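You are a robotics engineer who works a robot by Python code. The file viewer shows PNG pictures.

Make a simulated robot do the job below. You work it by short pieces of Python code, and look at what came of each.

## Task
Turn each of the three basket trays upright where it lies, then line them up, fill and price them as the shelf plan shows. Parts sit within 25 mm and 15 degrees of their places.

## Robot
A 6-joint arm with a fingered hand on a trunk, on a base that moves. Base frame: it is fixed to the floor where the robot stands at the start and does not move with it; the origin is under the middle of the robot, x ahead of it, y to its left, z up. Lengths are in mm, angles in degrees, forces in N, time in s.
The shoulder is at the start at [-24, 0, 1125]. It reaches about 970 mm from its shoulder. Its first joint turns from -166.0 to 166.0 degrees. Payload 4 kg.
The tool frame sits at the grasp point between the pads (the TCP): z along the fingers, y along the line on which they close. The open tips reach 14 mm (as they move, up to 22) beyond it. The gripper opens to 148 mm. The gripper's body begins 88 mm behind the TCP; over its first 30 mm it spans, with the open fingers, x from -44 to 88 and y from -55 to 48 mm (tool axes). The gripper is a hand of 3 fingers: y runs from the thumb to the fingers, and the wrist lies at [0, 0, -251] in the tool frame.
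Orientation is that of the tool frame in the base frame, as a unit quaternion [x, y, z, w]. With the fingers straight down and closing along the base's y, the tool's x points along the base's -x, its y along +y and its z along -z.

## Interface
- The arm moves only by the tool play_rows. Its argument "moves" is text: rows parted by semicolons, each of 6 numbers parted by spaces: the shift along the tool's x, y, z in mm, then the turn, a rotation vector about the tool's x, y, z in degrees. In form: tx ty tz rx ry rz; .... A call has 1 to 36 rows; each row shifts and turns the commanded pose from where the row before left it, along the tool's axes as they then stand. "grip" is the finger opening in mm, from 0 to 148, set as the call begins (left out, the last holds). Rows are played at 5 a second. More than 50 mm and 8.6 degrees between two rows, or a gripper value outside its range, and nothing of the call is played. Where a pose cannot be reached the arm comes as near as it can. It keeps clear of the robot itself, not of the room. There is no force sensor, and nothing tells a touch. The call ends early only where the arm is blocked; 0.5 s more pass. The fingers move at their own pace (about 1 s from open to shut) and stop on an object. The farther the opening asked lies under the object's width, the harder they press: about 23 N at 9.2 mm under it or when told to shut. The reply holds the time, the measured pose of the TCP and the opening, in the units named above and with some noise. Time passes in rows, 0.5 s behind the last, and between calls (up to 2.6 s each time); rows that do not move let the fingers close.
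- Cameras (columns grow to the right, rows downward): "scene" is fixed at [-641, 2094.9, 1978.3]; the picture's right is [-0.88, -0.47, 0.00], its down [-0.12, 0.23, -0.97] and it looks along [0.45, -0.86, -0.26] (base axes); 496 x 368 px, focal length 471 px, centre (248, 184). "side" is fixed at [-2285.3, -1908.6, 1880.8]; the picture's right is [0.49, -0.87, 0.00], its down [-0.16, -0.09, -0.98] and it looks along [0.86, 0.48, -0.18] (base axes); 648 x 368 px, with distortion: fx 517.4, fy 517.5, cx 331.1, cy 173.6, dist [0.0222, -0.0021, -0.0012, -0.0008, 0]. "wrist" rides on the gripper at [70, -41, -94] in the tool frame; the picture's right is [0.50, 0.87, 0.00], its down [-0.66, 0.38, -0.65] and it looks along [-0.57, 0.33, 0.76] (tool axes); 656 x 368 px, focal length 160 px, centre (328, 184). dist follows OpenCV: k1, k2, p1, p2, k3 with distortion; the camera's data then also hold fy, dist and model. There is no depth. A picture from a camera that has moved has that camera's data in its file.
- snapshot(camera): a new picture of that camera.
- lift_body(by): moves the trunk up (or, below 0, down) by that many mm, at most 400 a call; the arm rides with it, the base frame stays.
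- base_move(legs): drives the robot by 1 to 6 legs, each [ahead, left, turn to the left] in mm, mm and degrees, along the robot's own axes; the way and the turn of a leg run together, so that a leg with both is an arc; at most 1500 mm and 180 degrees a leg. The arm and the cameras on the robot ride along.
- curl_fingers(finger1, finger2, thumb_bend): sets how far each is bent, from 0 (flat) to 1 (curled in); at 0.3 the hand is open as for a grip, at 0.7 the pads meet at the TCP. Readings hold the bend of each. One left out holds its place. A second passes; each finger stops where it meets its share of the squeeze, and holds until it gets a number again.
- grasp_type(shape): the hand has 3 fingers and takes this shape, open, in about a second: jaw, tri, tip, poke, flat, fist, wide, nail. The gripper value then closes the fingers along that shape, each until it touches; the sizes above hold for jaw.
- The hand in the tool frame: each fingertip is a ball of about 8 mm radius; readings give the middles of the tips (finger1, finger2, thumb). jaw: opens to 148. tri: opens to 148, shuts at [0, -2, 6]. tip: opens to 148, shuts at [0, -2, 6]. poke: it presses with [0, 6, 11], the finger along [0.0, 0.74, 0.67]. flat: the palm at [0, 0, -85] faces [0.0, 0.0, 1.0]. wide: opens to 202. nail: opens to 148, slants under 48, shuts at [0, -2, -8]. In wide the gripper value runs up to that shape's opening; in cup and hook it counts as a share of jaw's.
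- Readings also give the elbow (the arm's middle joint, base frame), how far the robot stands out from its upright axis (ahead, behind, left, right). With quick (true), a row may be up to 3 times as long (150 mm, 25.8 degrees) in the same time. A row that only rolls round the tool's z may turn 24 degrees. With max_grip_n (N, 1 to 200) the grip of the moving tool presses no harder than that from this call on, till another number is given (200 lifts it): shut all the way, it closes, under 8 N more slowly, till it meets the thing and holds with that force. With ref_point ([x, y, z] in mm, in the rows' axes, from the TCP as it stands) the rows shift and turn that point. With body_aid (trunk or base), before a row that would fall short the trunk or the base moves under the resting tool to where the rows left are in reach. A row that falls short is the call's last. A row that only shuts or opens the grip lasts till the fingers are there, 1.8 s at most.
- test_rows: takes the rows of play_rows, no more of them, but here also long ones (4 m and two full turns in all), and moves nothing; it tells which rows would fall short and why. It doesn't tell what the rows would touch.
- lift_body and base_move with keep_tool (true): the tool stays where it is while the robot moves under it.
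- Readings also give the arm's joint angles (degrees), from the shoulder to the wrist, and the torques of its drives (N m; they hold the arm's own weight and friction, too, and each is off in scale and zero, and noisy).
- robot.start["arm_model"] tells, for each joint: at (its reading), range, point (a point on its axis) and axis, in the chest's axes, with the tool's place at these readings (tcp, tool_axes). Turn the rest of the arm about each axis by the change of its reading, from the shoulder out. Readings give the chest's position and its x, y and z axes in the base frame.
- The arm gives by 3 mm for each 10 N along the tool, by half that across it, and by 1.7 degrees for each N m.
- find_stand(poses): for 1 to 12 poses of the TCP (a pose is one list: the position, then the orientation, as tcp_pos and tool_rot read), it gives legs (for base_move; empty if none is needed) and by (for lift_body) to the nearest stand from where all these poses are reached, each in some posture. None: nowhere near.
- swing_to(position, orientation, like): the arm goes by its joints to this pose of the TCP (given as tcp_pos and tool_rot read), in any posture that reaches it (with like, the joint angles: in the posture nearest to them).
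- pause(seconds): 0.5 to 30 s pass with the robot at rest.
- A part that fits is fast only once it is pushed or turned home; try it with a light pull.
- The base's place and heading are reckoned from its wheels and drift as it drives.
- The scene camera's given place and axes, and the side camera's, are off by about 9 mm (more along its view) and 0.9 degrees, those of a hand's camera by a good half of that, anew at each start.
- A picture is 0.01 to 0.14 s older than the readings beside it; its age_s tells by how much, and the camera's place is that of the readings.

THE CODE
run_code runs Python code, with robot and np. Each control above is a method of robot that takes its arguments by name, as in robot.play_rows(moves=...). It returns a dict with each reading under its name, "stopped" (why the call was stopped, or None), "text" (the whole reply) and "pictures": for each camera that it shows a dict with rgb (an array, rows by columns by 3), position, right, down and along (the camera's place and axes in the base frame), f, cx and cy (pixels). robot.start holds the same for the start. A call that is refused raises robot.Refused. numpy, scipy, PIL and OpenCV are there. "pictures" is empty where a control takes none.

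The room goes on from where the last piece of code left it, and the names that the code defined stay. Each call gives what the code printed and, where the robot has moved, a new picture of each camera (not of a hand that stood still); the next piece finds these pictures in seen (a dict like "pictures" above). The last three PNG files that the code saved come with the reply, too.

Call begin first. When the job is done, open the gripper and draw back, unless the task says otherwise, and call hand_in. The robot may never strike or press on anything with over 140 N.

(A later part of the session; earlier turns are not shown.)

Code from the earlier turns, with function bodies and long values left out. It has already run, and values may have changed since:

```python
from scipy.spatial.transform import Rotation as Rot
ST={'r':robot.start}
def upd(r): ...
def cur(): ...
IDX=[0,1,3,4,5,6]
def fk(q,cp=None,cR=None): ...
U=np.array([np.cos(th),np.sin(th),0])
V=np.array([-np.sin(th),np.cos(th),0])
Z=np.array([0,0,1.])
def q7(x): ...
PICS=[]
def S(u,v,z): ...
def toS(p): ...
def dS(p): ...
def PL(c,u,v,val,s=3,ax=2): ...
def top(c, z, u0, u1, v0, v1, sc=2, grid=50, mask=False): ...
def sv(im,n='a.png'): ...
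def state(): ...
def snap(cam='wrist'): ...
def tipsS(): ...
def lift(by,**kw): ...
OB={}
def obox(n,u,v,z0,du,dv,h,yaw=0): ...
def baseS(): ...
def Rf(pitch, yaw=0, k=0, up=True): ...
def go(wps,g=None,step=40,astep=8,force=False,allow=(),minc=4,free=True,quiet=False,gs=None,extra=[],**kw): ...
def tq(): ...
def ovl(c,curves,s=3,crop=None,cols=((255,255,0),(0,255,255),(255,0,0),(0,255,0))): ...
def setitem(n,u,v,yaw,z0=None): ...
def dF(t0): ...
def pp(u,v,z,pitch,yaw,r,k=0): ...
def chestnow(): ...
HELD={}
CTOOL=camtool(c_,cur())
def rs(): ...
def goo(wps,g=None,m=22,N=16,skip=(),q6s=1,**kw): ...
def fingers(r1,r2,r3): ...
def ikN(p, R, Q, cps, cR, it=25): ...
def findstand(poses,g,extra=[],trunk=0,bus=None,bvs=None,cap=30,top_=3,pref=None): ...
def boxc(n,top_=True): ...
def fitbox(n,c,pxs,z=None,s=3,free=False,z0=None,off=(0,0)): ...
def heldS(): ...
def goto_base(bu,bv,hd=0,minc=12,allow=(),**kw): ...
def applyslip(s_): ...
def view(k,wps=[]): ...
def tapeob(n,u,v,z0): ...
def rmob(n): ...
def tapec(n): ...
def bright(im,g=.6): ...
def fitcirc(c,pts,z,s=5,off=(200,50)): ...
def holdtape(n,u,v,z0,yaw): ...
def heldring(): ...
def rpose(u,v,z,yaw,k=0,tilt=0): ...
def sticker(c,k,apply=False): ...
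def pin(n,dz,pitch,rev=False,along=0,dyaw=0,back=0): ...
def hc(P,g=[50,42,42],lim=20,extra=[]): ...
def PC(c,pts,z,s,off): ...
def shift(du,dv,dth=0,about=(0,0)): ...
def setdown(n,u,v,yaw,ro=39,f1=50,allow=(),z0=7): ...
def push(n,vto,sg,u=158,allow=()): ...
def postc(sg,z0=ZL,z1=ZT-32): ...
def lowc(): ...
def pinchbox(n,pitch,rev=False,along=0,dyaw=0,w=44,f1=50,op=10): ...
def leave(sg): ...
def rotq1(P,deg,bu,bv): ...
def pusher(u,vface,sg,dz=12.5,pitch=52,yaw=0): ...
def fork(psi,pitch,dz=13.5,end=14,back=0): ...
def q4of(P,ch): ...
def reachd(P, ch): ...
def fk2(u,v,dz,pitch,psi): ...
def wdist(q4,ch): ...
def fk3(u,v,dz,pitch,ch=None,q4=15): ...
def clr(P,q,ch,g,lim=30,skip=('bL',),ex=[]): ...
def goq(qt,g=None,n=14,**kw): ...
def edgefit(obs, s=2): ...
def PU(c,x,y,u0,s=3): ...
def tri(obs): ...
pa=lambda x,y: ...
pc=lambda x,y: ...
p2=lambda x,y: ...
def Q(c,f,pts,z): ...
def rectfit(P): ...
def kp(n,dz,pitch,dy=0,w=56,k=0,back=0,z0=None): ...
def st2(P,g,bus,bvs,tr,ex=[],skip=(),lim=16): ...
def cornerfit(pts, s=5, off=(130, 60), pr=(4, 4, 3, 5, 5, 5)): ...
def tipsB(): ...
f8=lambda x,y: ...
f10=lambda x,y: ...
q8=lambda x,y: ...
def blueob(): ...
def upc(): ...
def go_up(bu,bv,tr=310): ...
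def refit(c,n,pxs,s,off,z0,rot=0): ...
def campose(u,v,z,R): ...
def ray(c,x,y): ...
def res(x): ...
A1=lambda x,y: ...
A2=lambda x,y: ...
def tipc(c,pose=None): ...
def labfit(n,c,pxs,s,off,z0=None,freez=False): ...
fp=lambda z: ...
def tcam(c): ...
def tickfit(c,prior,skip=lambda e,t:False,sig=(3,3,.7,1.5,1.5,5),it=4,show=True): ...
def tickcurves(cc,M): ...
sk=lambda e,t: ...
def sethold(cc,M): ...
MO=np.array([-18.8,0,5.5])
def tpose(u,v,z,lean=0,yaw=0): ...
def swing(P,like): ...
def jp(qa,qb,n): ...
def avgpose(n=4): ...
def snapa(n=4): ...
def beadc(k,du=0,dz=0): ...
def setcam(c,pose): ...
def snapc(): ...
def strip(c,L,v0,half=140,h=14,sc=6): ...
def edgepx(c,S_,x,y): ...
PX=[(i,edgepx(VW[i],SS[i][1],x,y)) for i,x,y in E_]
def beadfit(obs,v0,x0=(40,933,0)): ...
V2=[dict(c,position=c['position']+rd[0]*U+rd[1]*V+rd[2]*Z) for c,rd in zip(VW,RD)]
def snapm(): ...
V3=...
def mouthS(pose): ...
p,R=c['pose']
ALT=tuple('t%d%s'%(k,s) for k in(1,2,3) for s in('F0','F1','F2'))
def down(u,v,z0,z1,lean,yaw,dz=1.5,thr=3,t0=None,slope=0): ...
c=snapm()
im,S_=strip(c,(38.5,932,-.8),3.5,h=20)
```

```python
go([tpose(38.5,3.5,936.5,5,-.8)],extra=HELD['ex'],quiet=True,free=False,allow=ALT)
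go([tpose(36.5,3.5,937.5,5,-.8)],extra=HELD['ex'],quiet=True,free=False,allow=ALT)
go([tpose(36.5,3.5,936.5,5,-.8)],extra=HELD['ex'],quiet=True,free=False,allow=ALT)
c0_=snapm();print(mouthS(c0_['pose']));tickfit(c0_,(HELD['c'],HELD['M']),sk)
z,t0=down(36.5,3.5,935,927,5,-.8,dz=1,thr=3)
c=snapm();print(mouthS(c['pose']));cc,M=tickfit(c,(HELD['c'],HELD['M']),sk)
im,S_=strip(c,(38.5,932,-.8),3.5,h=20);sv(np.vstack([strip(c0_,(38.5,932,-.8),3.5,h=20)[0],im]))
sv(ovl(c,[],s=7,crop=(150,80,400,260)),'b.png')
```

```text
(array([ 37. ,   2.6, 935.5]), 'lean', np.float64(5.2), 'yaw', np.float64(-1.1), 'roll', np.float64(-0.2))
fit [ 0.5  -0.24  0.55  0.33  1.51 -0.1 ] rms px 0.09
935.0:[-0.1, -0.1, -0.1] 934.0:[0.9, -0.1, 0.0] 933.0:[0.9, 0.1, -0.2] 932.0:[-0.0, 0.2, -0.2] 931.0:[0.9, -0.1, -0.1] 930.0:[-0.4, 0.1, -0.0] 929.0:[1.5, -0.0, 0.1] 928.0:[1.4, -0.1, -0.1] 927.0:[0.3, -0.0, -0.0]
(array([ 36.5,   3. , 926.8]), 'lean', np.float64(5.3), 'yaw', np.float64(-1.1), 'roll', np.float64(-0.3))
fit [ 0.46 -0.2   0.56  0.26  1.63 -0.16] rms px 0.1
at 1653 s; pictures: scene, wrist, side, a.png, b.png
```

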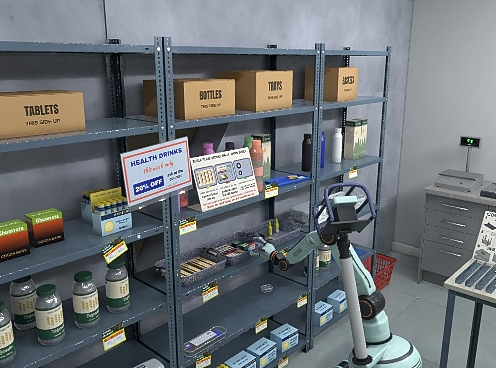

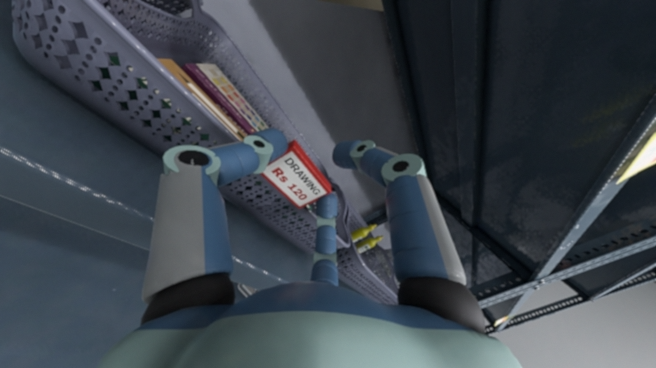

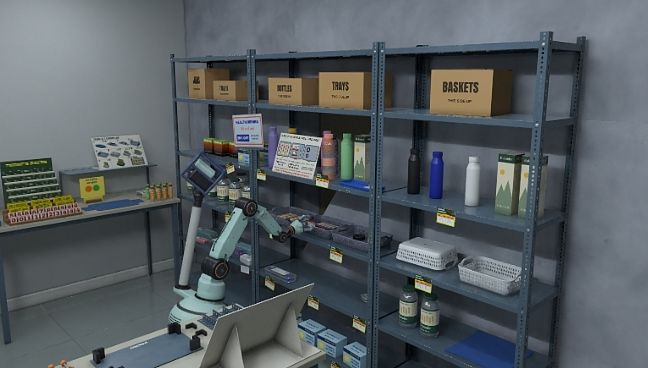

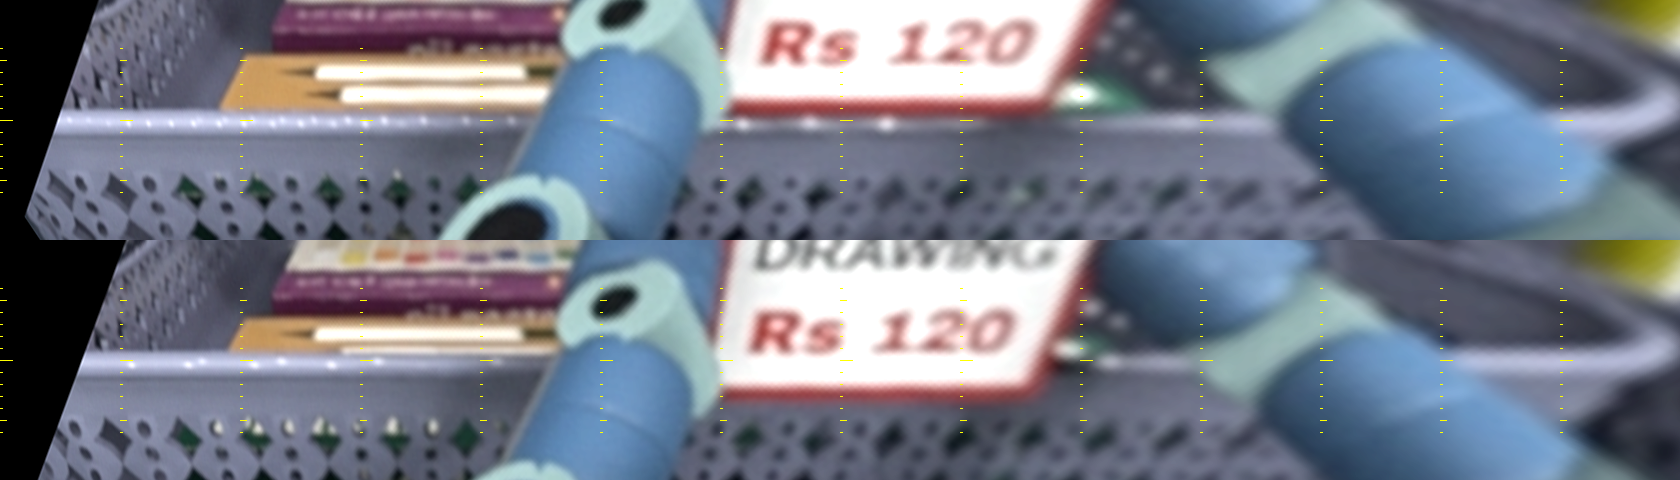

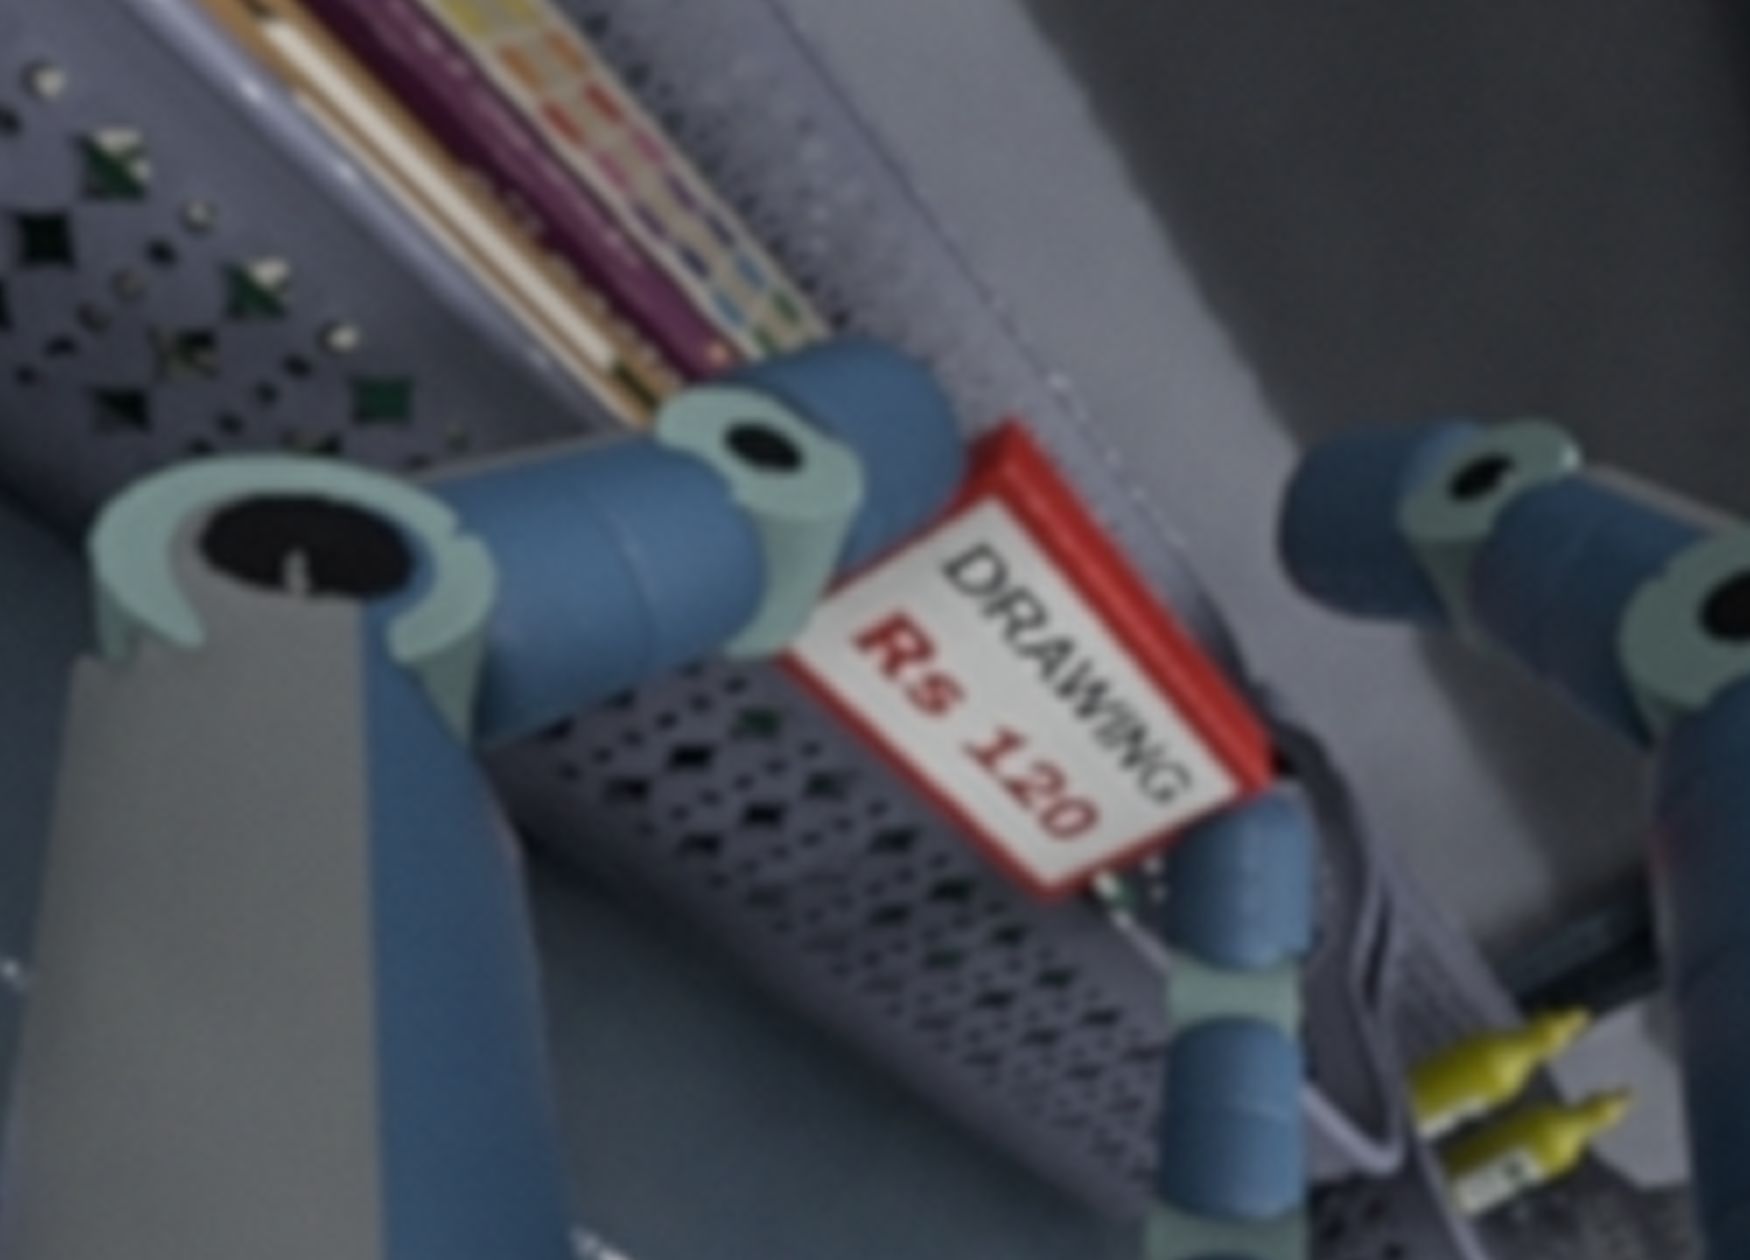

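```python
go([tpose(36.8,3.5,925.5,7,-.8)],extra=HELD['ex'],quiet=True,free=False,allow=ALT);print(dF(t0).round(1))
z,t0=down(37,3.5,924,908,7,-.8,dz=1.5,thr=3.5,t0=t0,slope=.125)
c=snapm();print(mouthS(c['pose']));cc,M=tickfit(c,(HELD['c'],HELD['M']),sk)
sv(strip(c,(38.5,932,-.8),3.5,h=28)[0])
sv(ovl(c,[],s=7,crop=(150,80,400,260)),'b.png')
```

```text
[1.8 0.2 0.1]
924.0:[0.1, -0.1, -0.0] 922.5:[1.4, -0.0, -0.0] 921.0:[2.1, -0.0, 0.2] 919.5:[0.9, -0.4, -0.2] 918.0:[0.8, 0.2, -0.3] 916.5:[0.1, -0.2, 0.0] 915.0:[2.2, -0.0, 0.1] 913.5:[2.4, -0.1, 0.2] 912.0:[-0.2, -1.7, 3.0] 910.5:[0.4, 0.3, 5.5]
(array([ 38.3,   3.4, 912.5]), 'lean', np.float64(7.2), 'yaw', np.float64(-0.8), 'roll', np.float64(0.4))
fit [ 1.04  0.64 -0.17 -0.49 -1.86 -0.38] rms px 0.03
at 1660 s; pictures: scene, wrist, side, a.png, b.png
```

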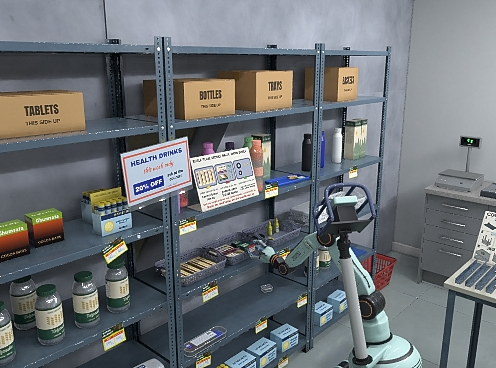

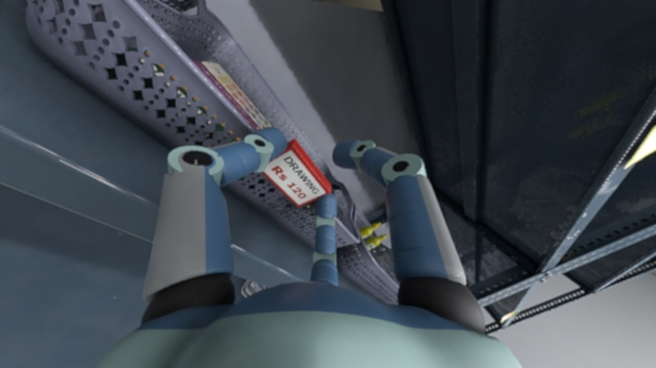

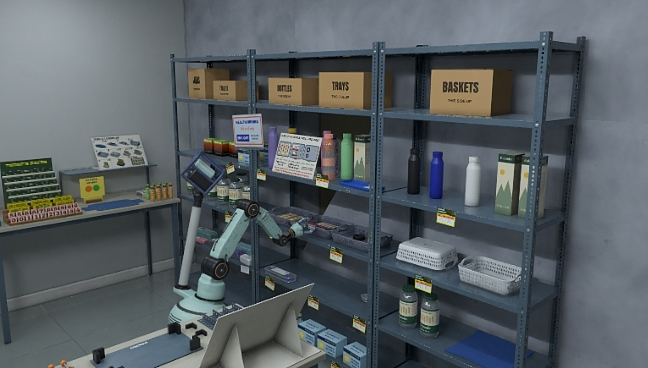

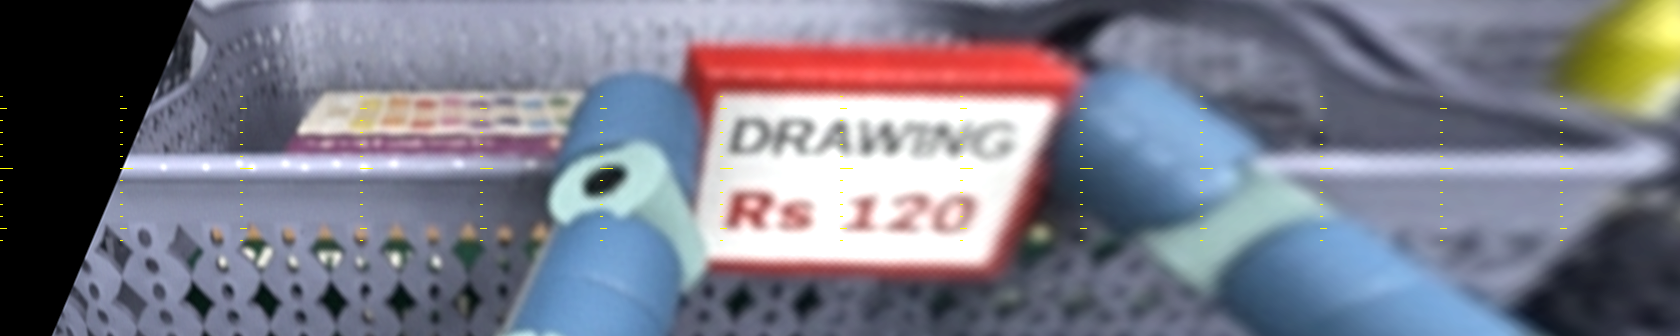

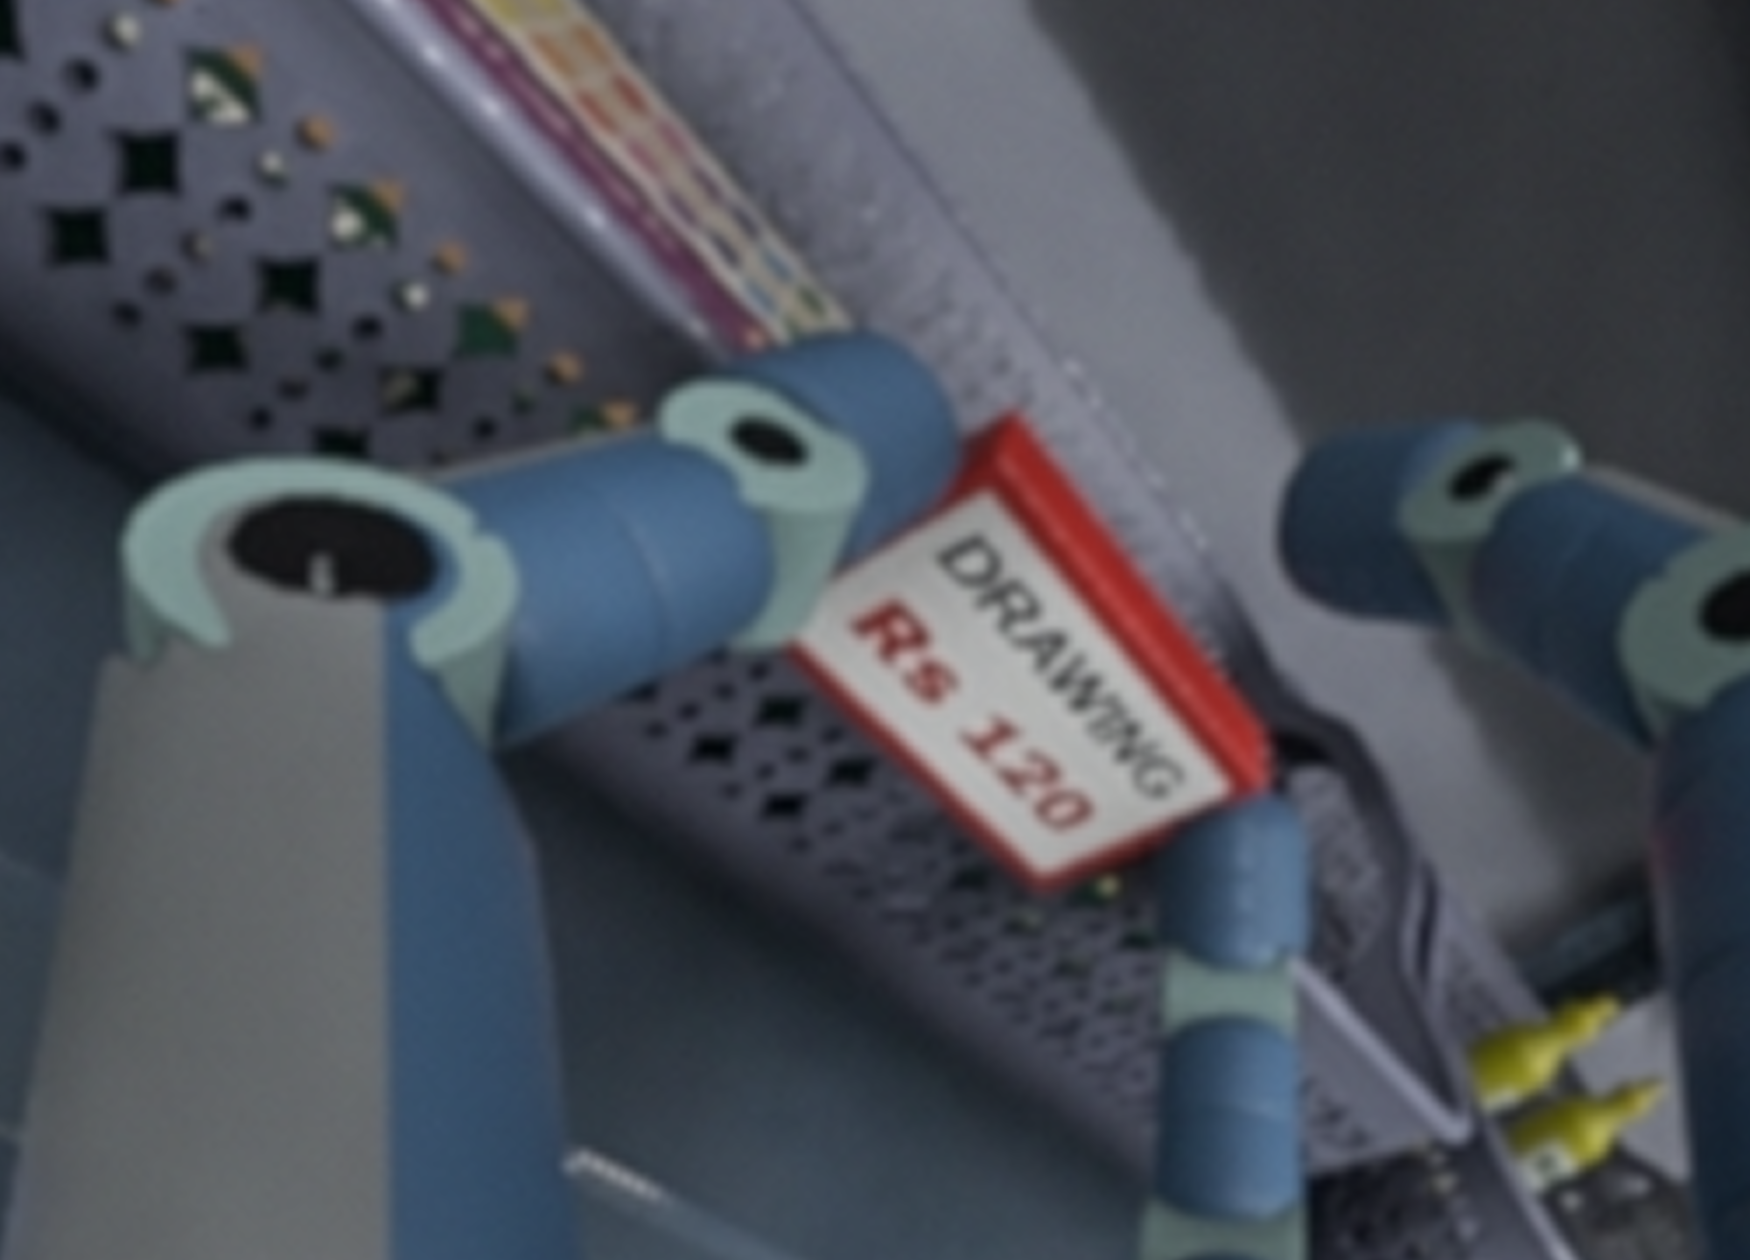

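```python
go([tpose(38.2,3.5,915,7,-.8)],extra=HELD['ex'],quiet=True,free=False,allow=ALT);print(dF(t0).round(1))
fingers(18,43,43);print(dF(t0).round(1),rs())
c=snapm();tickfit(c,(HELD['c']-HELD['M'][:,0]*4,HELD['M']),sk);im1=ovl(c,[],s=4,crop=(150,80,400,260))
go([tpose(30,3.5,918,7,-.8),tpose(5,3.5,925,7,-.8)],quiet=True,allow=ALT,step=8)
TH=dict(HELD);HELD.clear()
fingers(40,60,60);c=snapm();sv(np.hstack([im1,ovl(c,[],s=4,crop=(150,80,400,260))]))
```

```text
[1.7 0.2 0.3]
[ 0.3 -0.   0.9] [np.float64(17.27917822120022), np.float64(42.97766861987746), np.float64(43.702860318290384)]
fit [-0.68  0.48 -0.09 -0.11 -2.08  0.03] rms px 0.09
at 1666 s; pictures: scene, wrist, side, a.png
```

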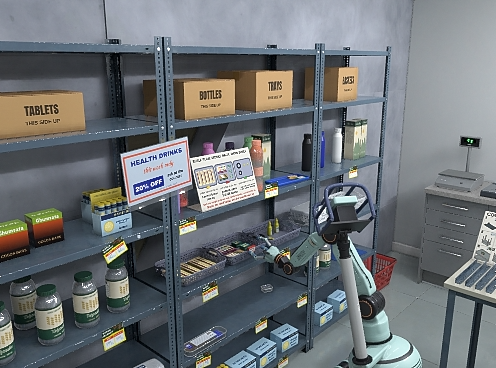

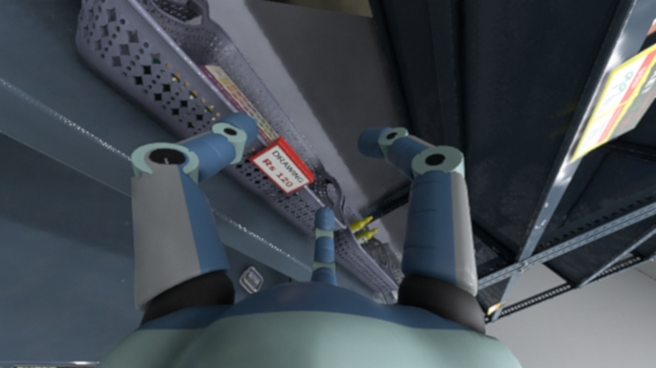

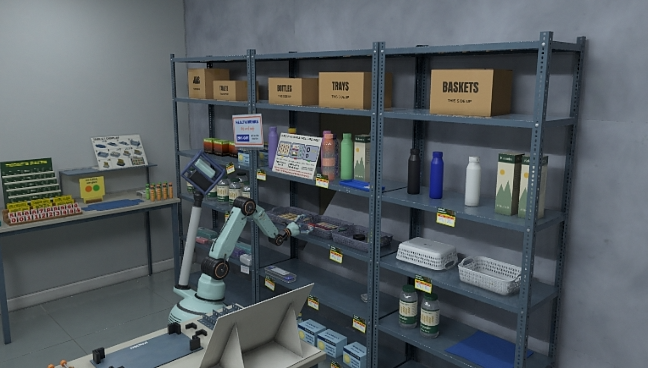

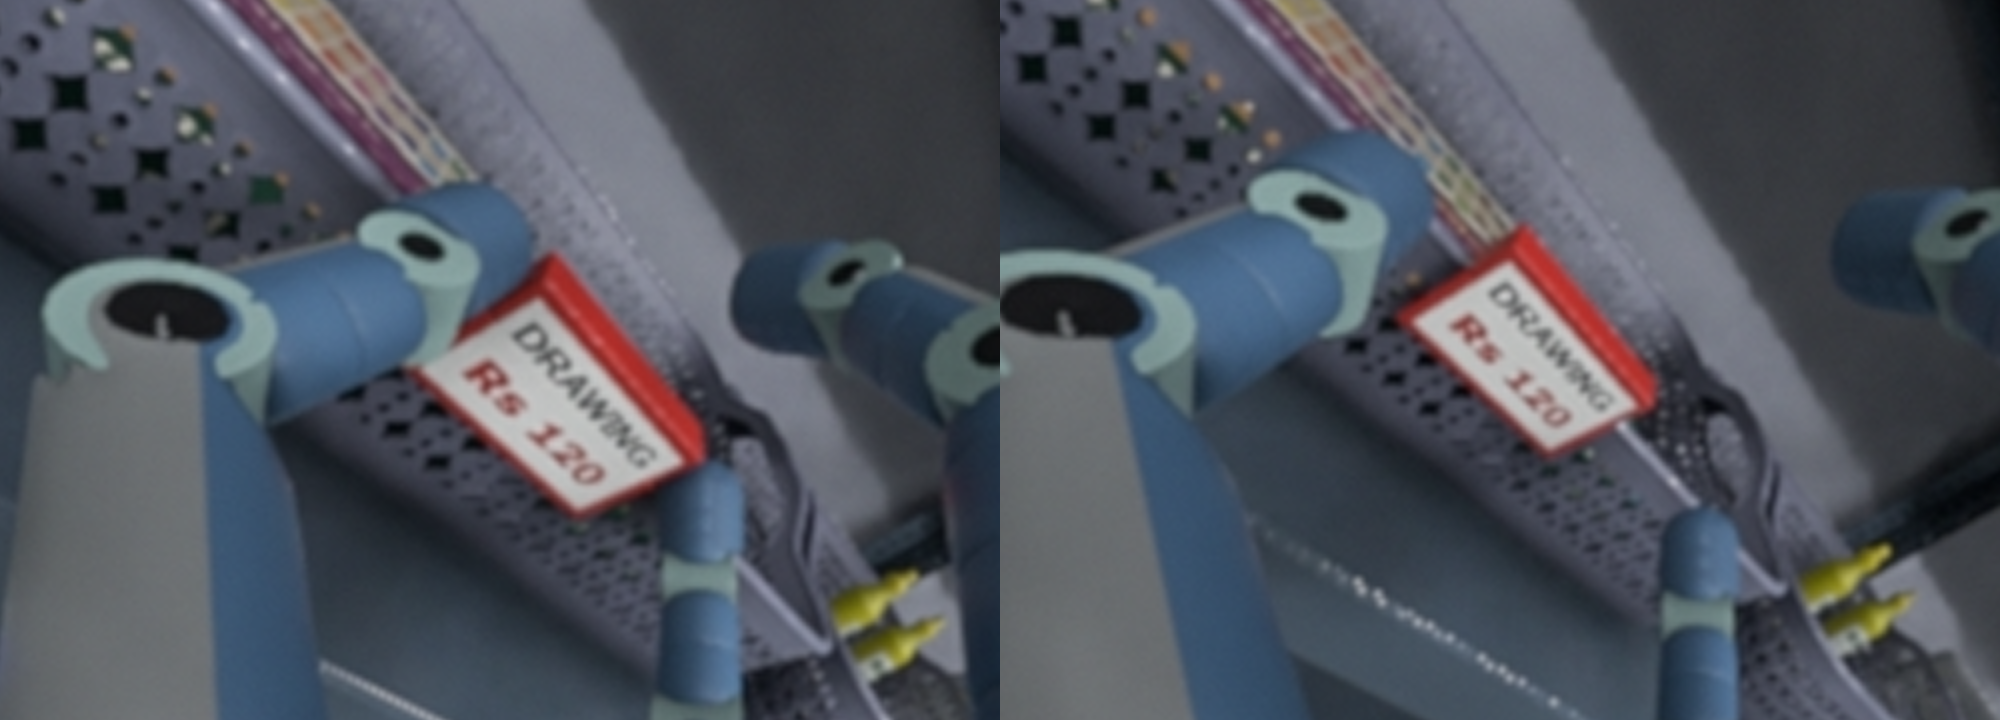

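```python
obox('tR',35,3.5-5,910,12,56,38,0)
def flipback():
    q0=np.array(ST['r']['joint angles']);qa=q7([q0[0],-1.7,124,0,-57.4,60]);goq(qa[IDX],n=5,quiet=True,allow=ALT+('tR','tY','tG'))
    go(jp(qa,q7([q0[0],-24,110,0,42,60]),18),extra=HELD.get('ex',[]),quiet=True);state()
fingers(18,47,47)
flipback()
def go_up2(bu,bv):
    b=baseS();goto_base(-600,b[1]) if b[1]>-230 else None
    b=baseS();goo([(S(-110,b[1],1035),Rf(50,0,0,True))],N=6)
    r=lift(312);print(r['stopped']);goto_base(-585,bv)
go_up2(-585,-400);state()
go([pp(15,-440,1305,60,-6,39)],step=20);c=snapm();sv(ovl(c,upc(),s=5,crop=(200,0,500,260)))
```

```text
t 1673.0 tcpS [-228.76   10.88 1003.6 ] z [0.62, 0.03, -0.79] y [0.42, -0.86, 0.3] gap 42.5 q [ -3.7 -24.  110.3  -0.8  41.7  60.6] trunk 0.0
base [-602.42   -2.62   -1.68]
opt {} q [ -3. -24. 103.  -1.  42.  60.] [ -2. -21. 111.  -0.  44.  60.]
None
base [-586.49 -401.13   -0.68]
t 1684.6 tcpS [ -91.78 -394.26 1348.7 ] z [0.65, 0.01, -0.76] y [0.39, -0.86, 0.32] gap 42.5 q [ -1.6 -11.7 103.   -0.1  43.8  60.1] trunk -309.0
chk n=7 err 0.0 dq 5 q4 73..103 q5 -1..-0 q6 44..59 q7 60..63 {}
at 1687 s; pictures: scene, wrist, side, a.png
```

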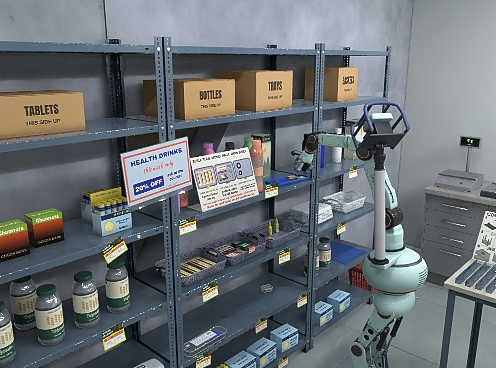

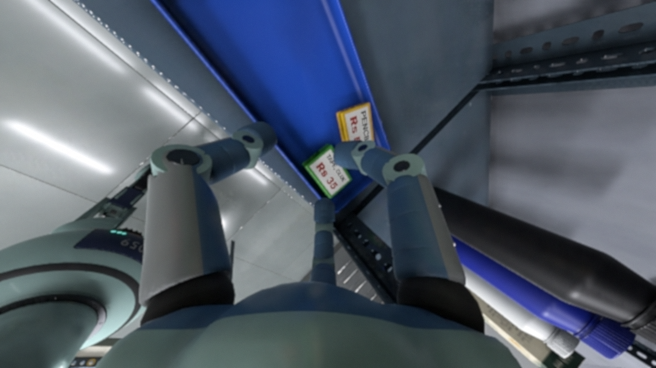

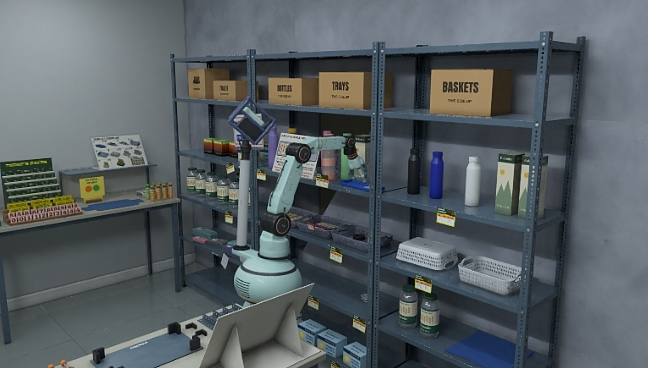

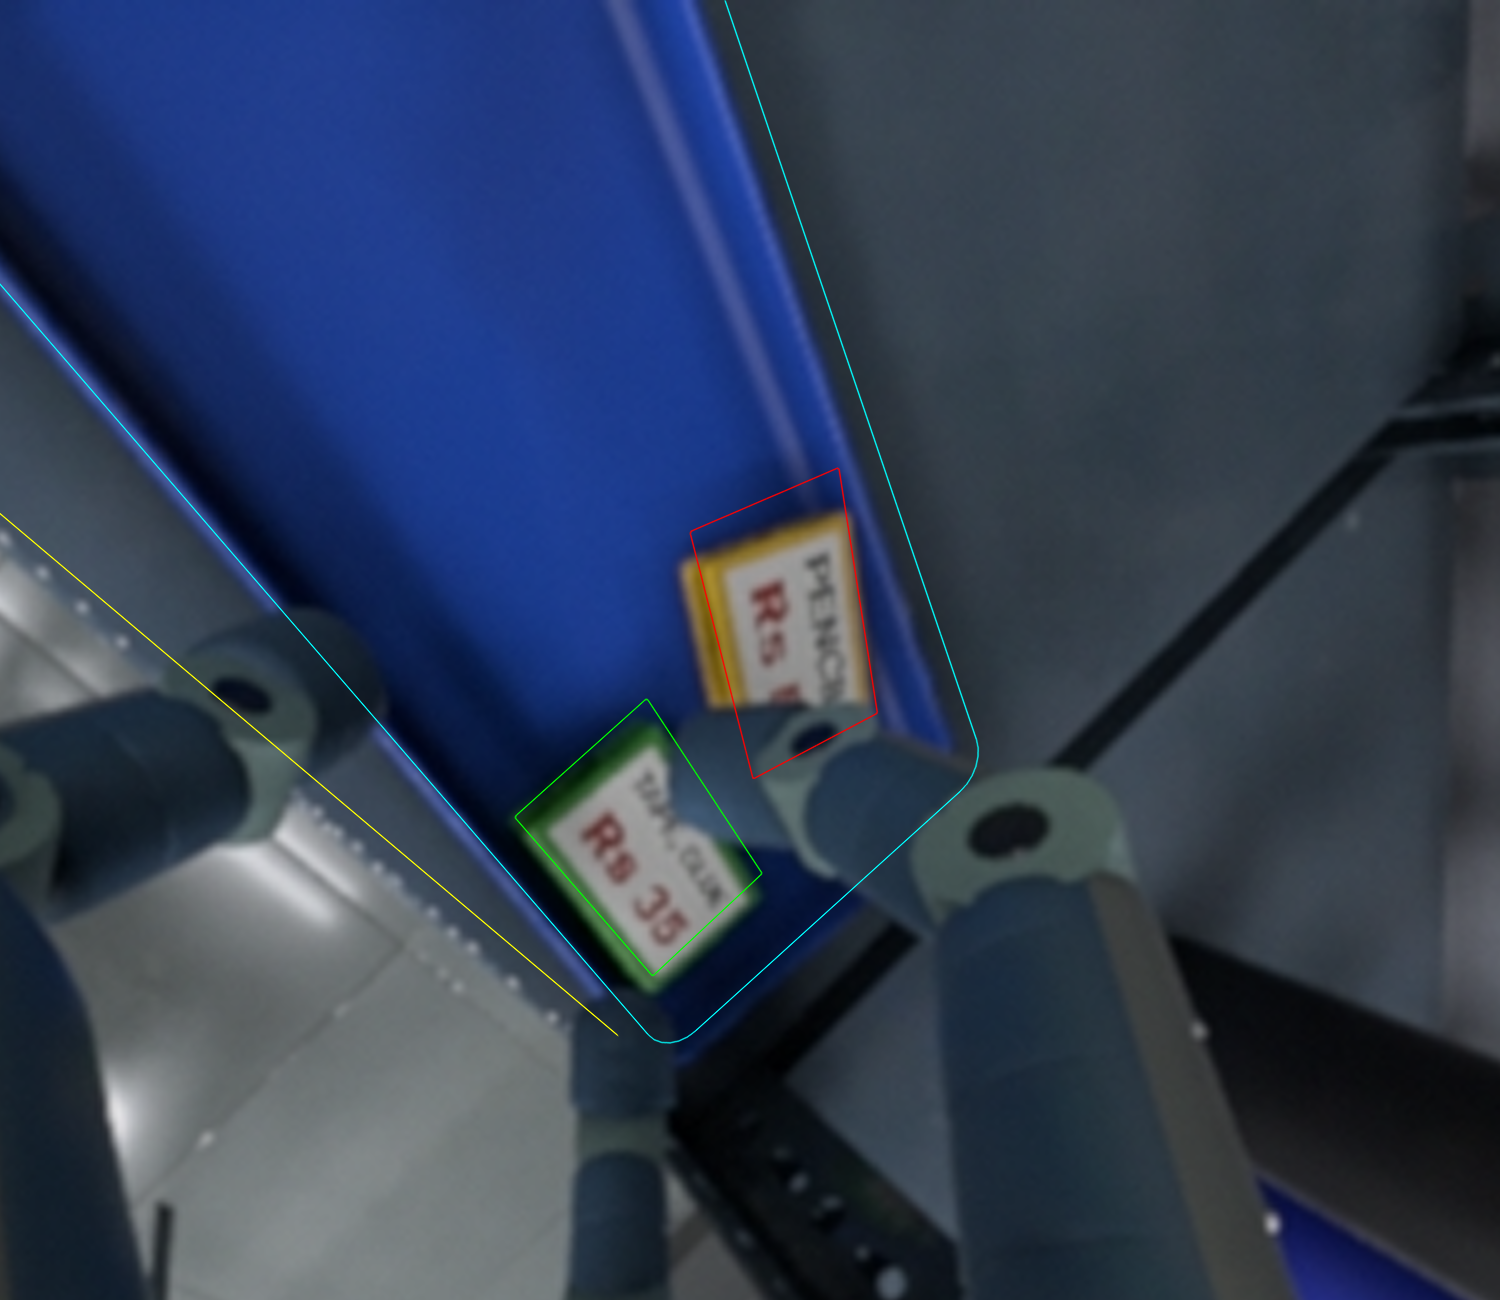

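```python
refit(c,'tY',[(846,514),(699,561)],5,(200,0),1255.4)
print({k:(v[0].round(0).tolist(),v[1].round(0).tolist()) for k,v in OB.items() if 'post' in k or k.startswith('P')})
setitem('tY',96.5,-463.9,-21.5,1255.4)
for pitch in (80,85):
  for r1 in (18,45):
    P=kp('tY',8.6,pitch,0,56,0,back=-10.5,z0=1255.4);print(pitch,r1)
    st2(P,[r1,44,44],(-490,-450),(-340,-400),310,skip=('bU','bl0'),lim=22)
```

```text
tY [  92.1 -470.5  -25.6   38.    56. ] res 0.0
shift [-4.4 -6.6 -5.2]
{'postL': ([18.0, 578.0, 950.0], [22.0, 44.0, 950.0]), 'postBL': ([362.0, 578.0, 950.0], [22.0, 44.0, 950.0]), 'postR': ([18.0, -578.0, 950.0], [22.0, 44.0, 950.0]), 'postBR': ([362.0, -578.0, 950.0], [22.0, 44.0, 950.0])}
80 18
-490 -340 e0 [12. 35. 37. -0. 92. 70.] {'blB': (3, 'tip1'), 'blR': (9, 'f2.2'), 'tY': (2, 'tip2'), 'tG': (14, 'f2.2')}
-490 -400 e0 [ 6. 32. 42. -2. 90. 75.] {'blB': (3, 'tip1'), 'blR': (9, 'f2.2'), 'tY': (2, 'tip2'), 'tG': (14, 'f2.2')}
-450 -340 e0 [13. 25. 55.  0. 84. 69.] {'blB': (3, 'tip1'), 'blR': (9, 'f2.2'), 'tY': (2, 'tip2'), 'tG': (14, 'f2.2')}
-450 -400 e0 [ 7. 23. 58. -2. 83. 75.] {'blB': (3, 'tip1'), 'blR': (9, 'f2.2'), 'tY': (2, 'tip2'), 'tG': (14, 'f2.2')}
80 45
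-490 -340 e0 [12. 35. 37. -0. 92. 70.] {'blB': (4, 'tip3'), 'blR': (9, 'f2.2'), 'tY': (2, 'tip2'), 'tG': (14, 'f2.2')}
-490 -400 e0 [ 6. 32. 42. -2. 90. 75.] {'blB': (4, 'tip3'), 'blR': (9, 'f2.2'), 'tY': (2, 'tip2'), 'tG': (14, 'f2.2')}
-450 -340 e0 [13. 25. 55.  0. 84. 69.] {'blB': (4, 'tip3'), 'blR': (9, 'f2.2'), 'tY': (2, 'tip2'), 'tG': (14, 'f2.2')}
-450 -400 e0 [ 7. 23. 58. -2. 83. 75.] {'blB': (4, 'tip3'), 'blR': (9, 'f2.2'), 'tY': (2, 'tip2'), 'tG': (14, 'f2.2')}
85 18
-490 -340 e2 [ 12.  48.  12.   1. 108.  69.] {'blB': (3, 'tip1'), 'blR': (9, 'f2.2'), 'tY': (2, 'tip3'), 'tG': (15, 'f2.2')}
-490 -400 e0 [  7.  41.  25.  -1. 102.  75.] {'blB': (3, 'tip1'), 'blR': (9, 'f2.2'), 'tY': (2, 'tip3'), 'tG': (15, 'f2.2')}
-450 -340 e0 [13. 30. 45.  1. 93. 68.] {'blB': (3, 'tip1'), 'blR': (9, 'f2.2'), 'tY': (2, 'tip3'), 'tG': (15, 'f2.2')}
-450 -400 e0 [ 7. 28. 50. -0. 91. 74.] {'blB': (3, 'tip1'), 'blR': (9, 'f2.2'), 'tY': (2, 'tip3'), 'tG': (15, 'f2.2')}
85 45
-490 -340 e2 [ 12.  48.  12.   1. 108.  69.] {'blB': (4, 'tip3'), 'blR': (9, 'f2.2'), 'tY': (2, 'tip3'), 'tG': (15, 'f2.2')}
-490 -400 e0 [  7.  41.  25.  -1. 102.  75.] {'blB': (4, 'tip3'), 'blR': (9, 'f2.2'), 'tY': (2, 'tip3'), 'tG': (15, 'f2.2')}
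-450 -340 e0 [13. 30. 45.  1. 93. 68.] {'blB': (4, 'tip3'), 'blR': (9, 'f2.2'), 'tY': (2, 'tip3'), 'tG': (15, 'f2.2')}
-450 -400 e0 [ 7. 28. 50. -0. 91. 74.] {'blB': (4, 'tip3'), 'blR': (9, 'f2.2'), 'tY': (2, 'tip3'), 'tG': (15, 'f2.2')}
at 1687 s; pictures: none, as the robot has not moved
```

```python
go([pp(25,-440,1298,62,-12,39)],step=15)
goto_base(-458,-385,keep_tool=True);fingers(45,45,45);state()
P=kp('tY',8.6,84,2,56,0,back=-10,z0=1255.4)
go([pp(80,-460,1290,72,-17,39),(P[0]+14*Z-3*U,P[1])],step=10,astep=4,allow=('tY',))
c=snapm();state();print(tipsS())
sv(ovl(c,upc()+tipc(c,c['pose']),s=8,crop=(220,90,420,240)))
```

```text
chk n=1 err 0.0 dq 7 q4 70..74 q5 -5..-1 q6 58..62 q7 63..71 {}
base [-455.31 -387.84   -0.68]
t 1692.0 tcpS [  42.35 -443.44 1310.5 ] z [0.46, -0.1, -0.88] y [0.25, -0.94, 0.24] gap 50.5 q [ 4.4 -4.  96.1 -3.7 55.4 68.4] trunk -309.0
chk n=11 err 0.0 dq 6 q4 54..96 q5 -4..-1 q6 55..90 q7 68..71 {'bU': '18 tip2@10', 'b4': '10 fore@7', 'postR': '19 f2.1@7', 'blB': '12 tip3@10', 'blR': '17 f2.2@10', 'bl0': '14 tip2@10', 'tY': '7 tip3@10', 'tG': '14 tip2@5'}
t 1695.2 tcpS [ 120.89 -475.83 1285.3 ] z [0.1, -0.03, -0.99] y [0.18, -0.98, 0.05] gap 62.8 q [ 8.1 25.9 54.3 -0.4 89.2 70.9] trunk -309.0
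[[ 163.57 -491.65 1284.28]
 [  87.03 -505.25 1277.85]
 [ 113.63 -432.42 1276.59]]
at 1695 s; pictures: scene, wrist, side, a.png
```

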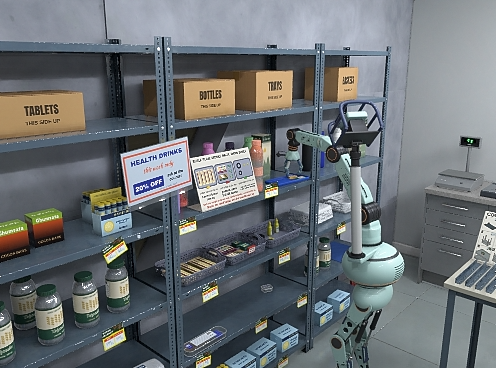

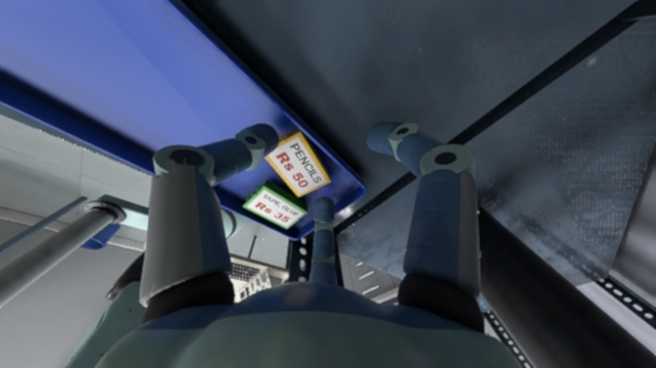

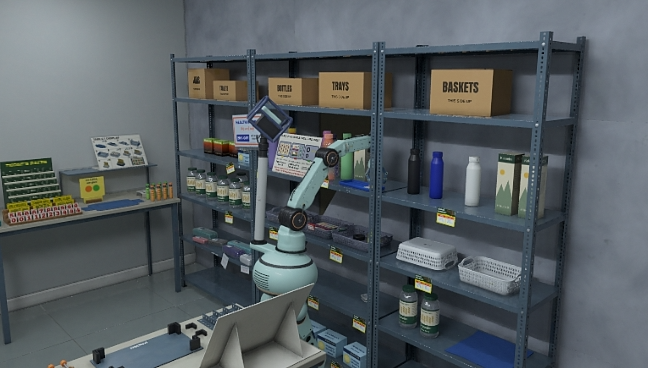

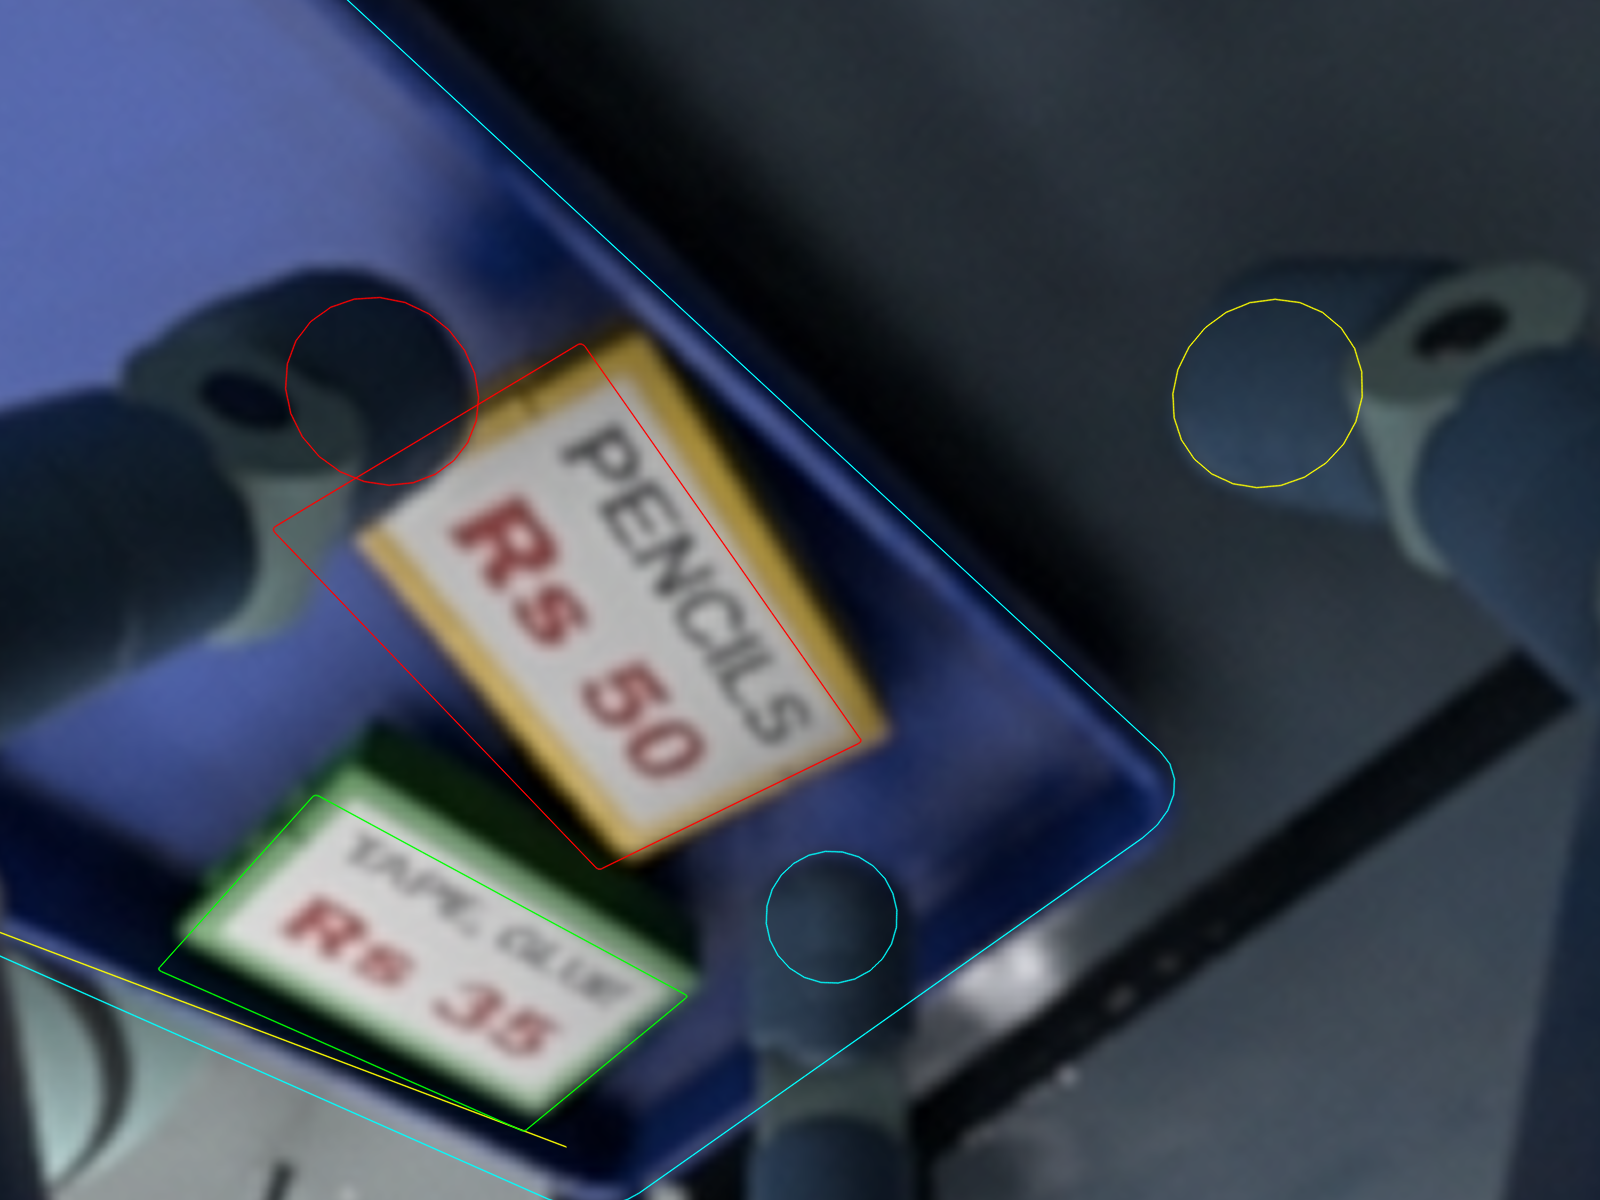

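```python
cY=c
pxY=[(624,372),(853,733),(641,831),(382,529)];pxG=[(358,794),(668,982),(533,1093),(216,929)]
for n,px in(('tY',pxY),('tG',pxG)):
    labfit(n,c,px,8,(220,90),1255.4,freez=True);x=labfit(n,c,px,8,(220,90),1255.4);setitem(n,*x[:3],1255.4)
for x,y in((500,170),(700,350),(1000,630),(1150,780),(1165,840),(960,975),(650,1185),(300,1050),(50,935)): print((x,y),PL(c,220*8+x,90*8+y,1268,s=8).round(1))
im=top(c,1266.4,0,160,-560,-400,7,20);sv(np.clip(im*1.5,0,255).astype(np.uint8))
```

```text
tY [  98.4 -467.3  -22.7 1253.4] res 1.28
tY [  99.4 -466.8  -22.8 1255.4] res 1.27
tG [  42.4 -476.6   -7.2 1254.2] res 0.43
tG [  43.5 -476.2   -7.3 1255.4] res 0.58
(500, 170) [ 133.4 -431.1 1268. ]
(700, 350) [ 131.2 -453.7 1268. ]
(1000, 630) [ 125.9 -498.5 1268. ]
(1150, 780) [ 121.4 -529.  1268. ]
(1165, 840) [ 115.8 -538.2 1268. ]
(960, 975) [  81.7 -533.4 1268. ]
(650, 1185) [  18.3 -525.4 1268. ]
(300, 1050) [  18.9 -467.9 1268. ]
(50, 935) [  22.5 -434.1 1268. ]
at 1695 s; pictures: a.png
```

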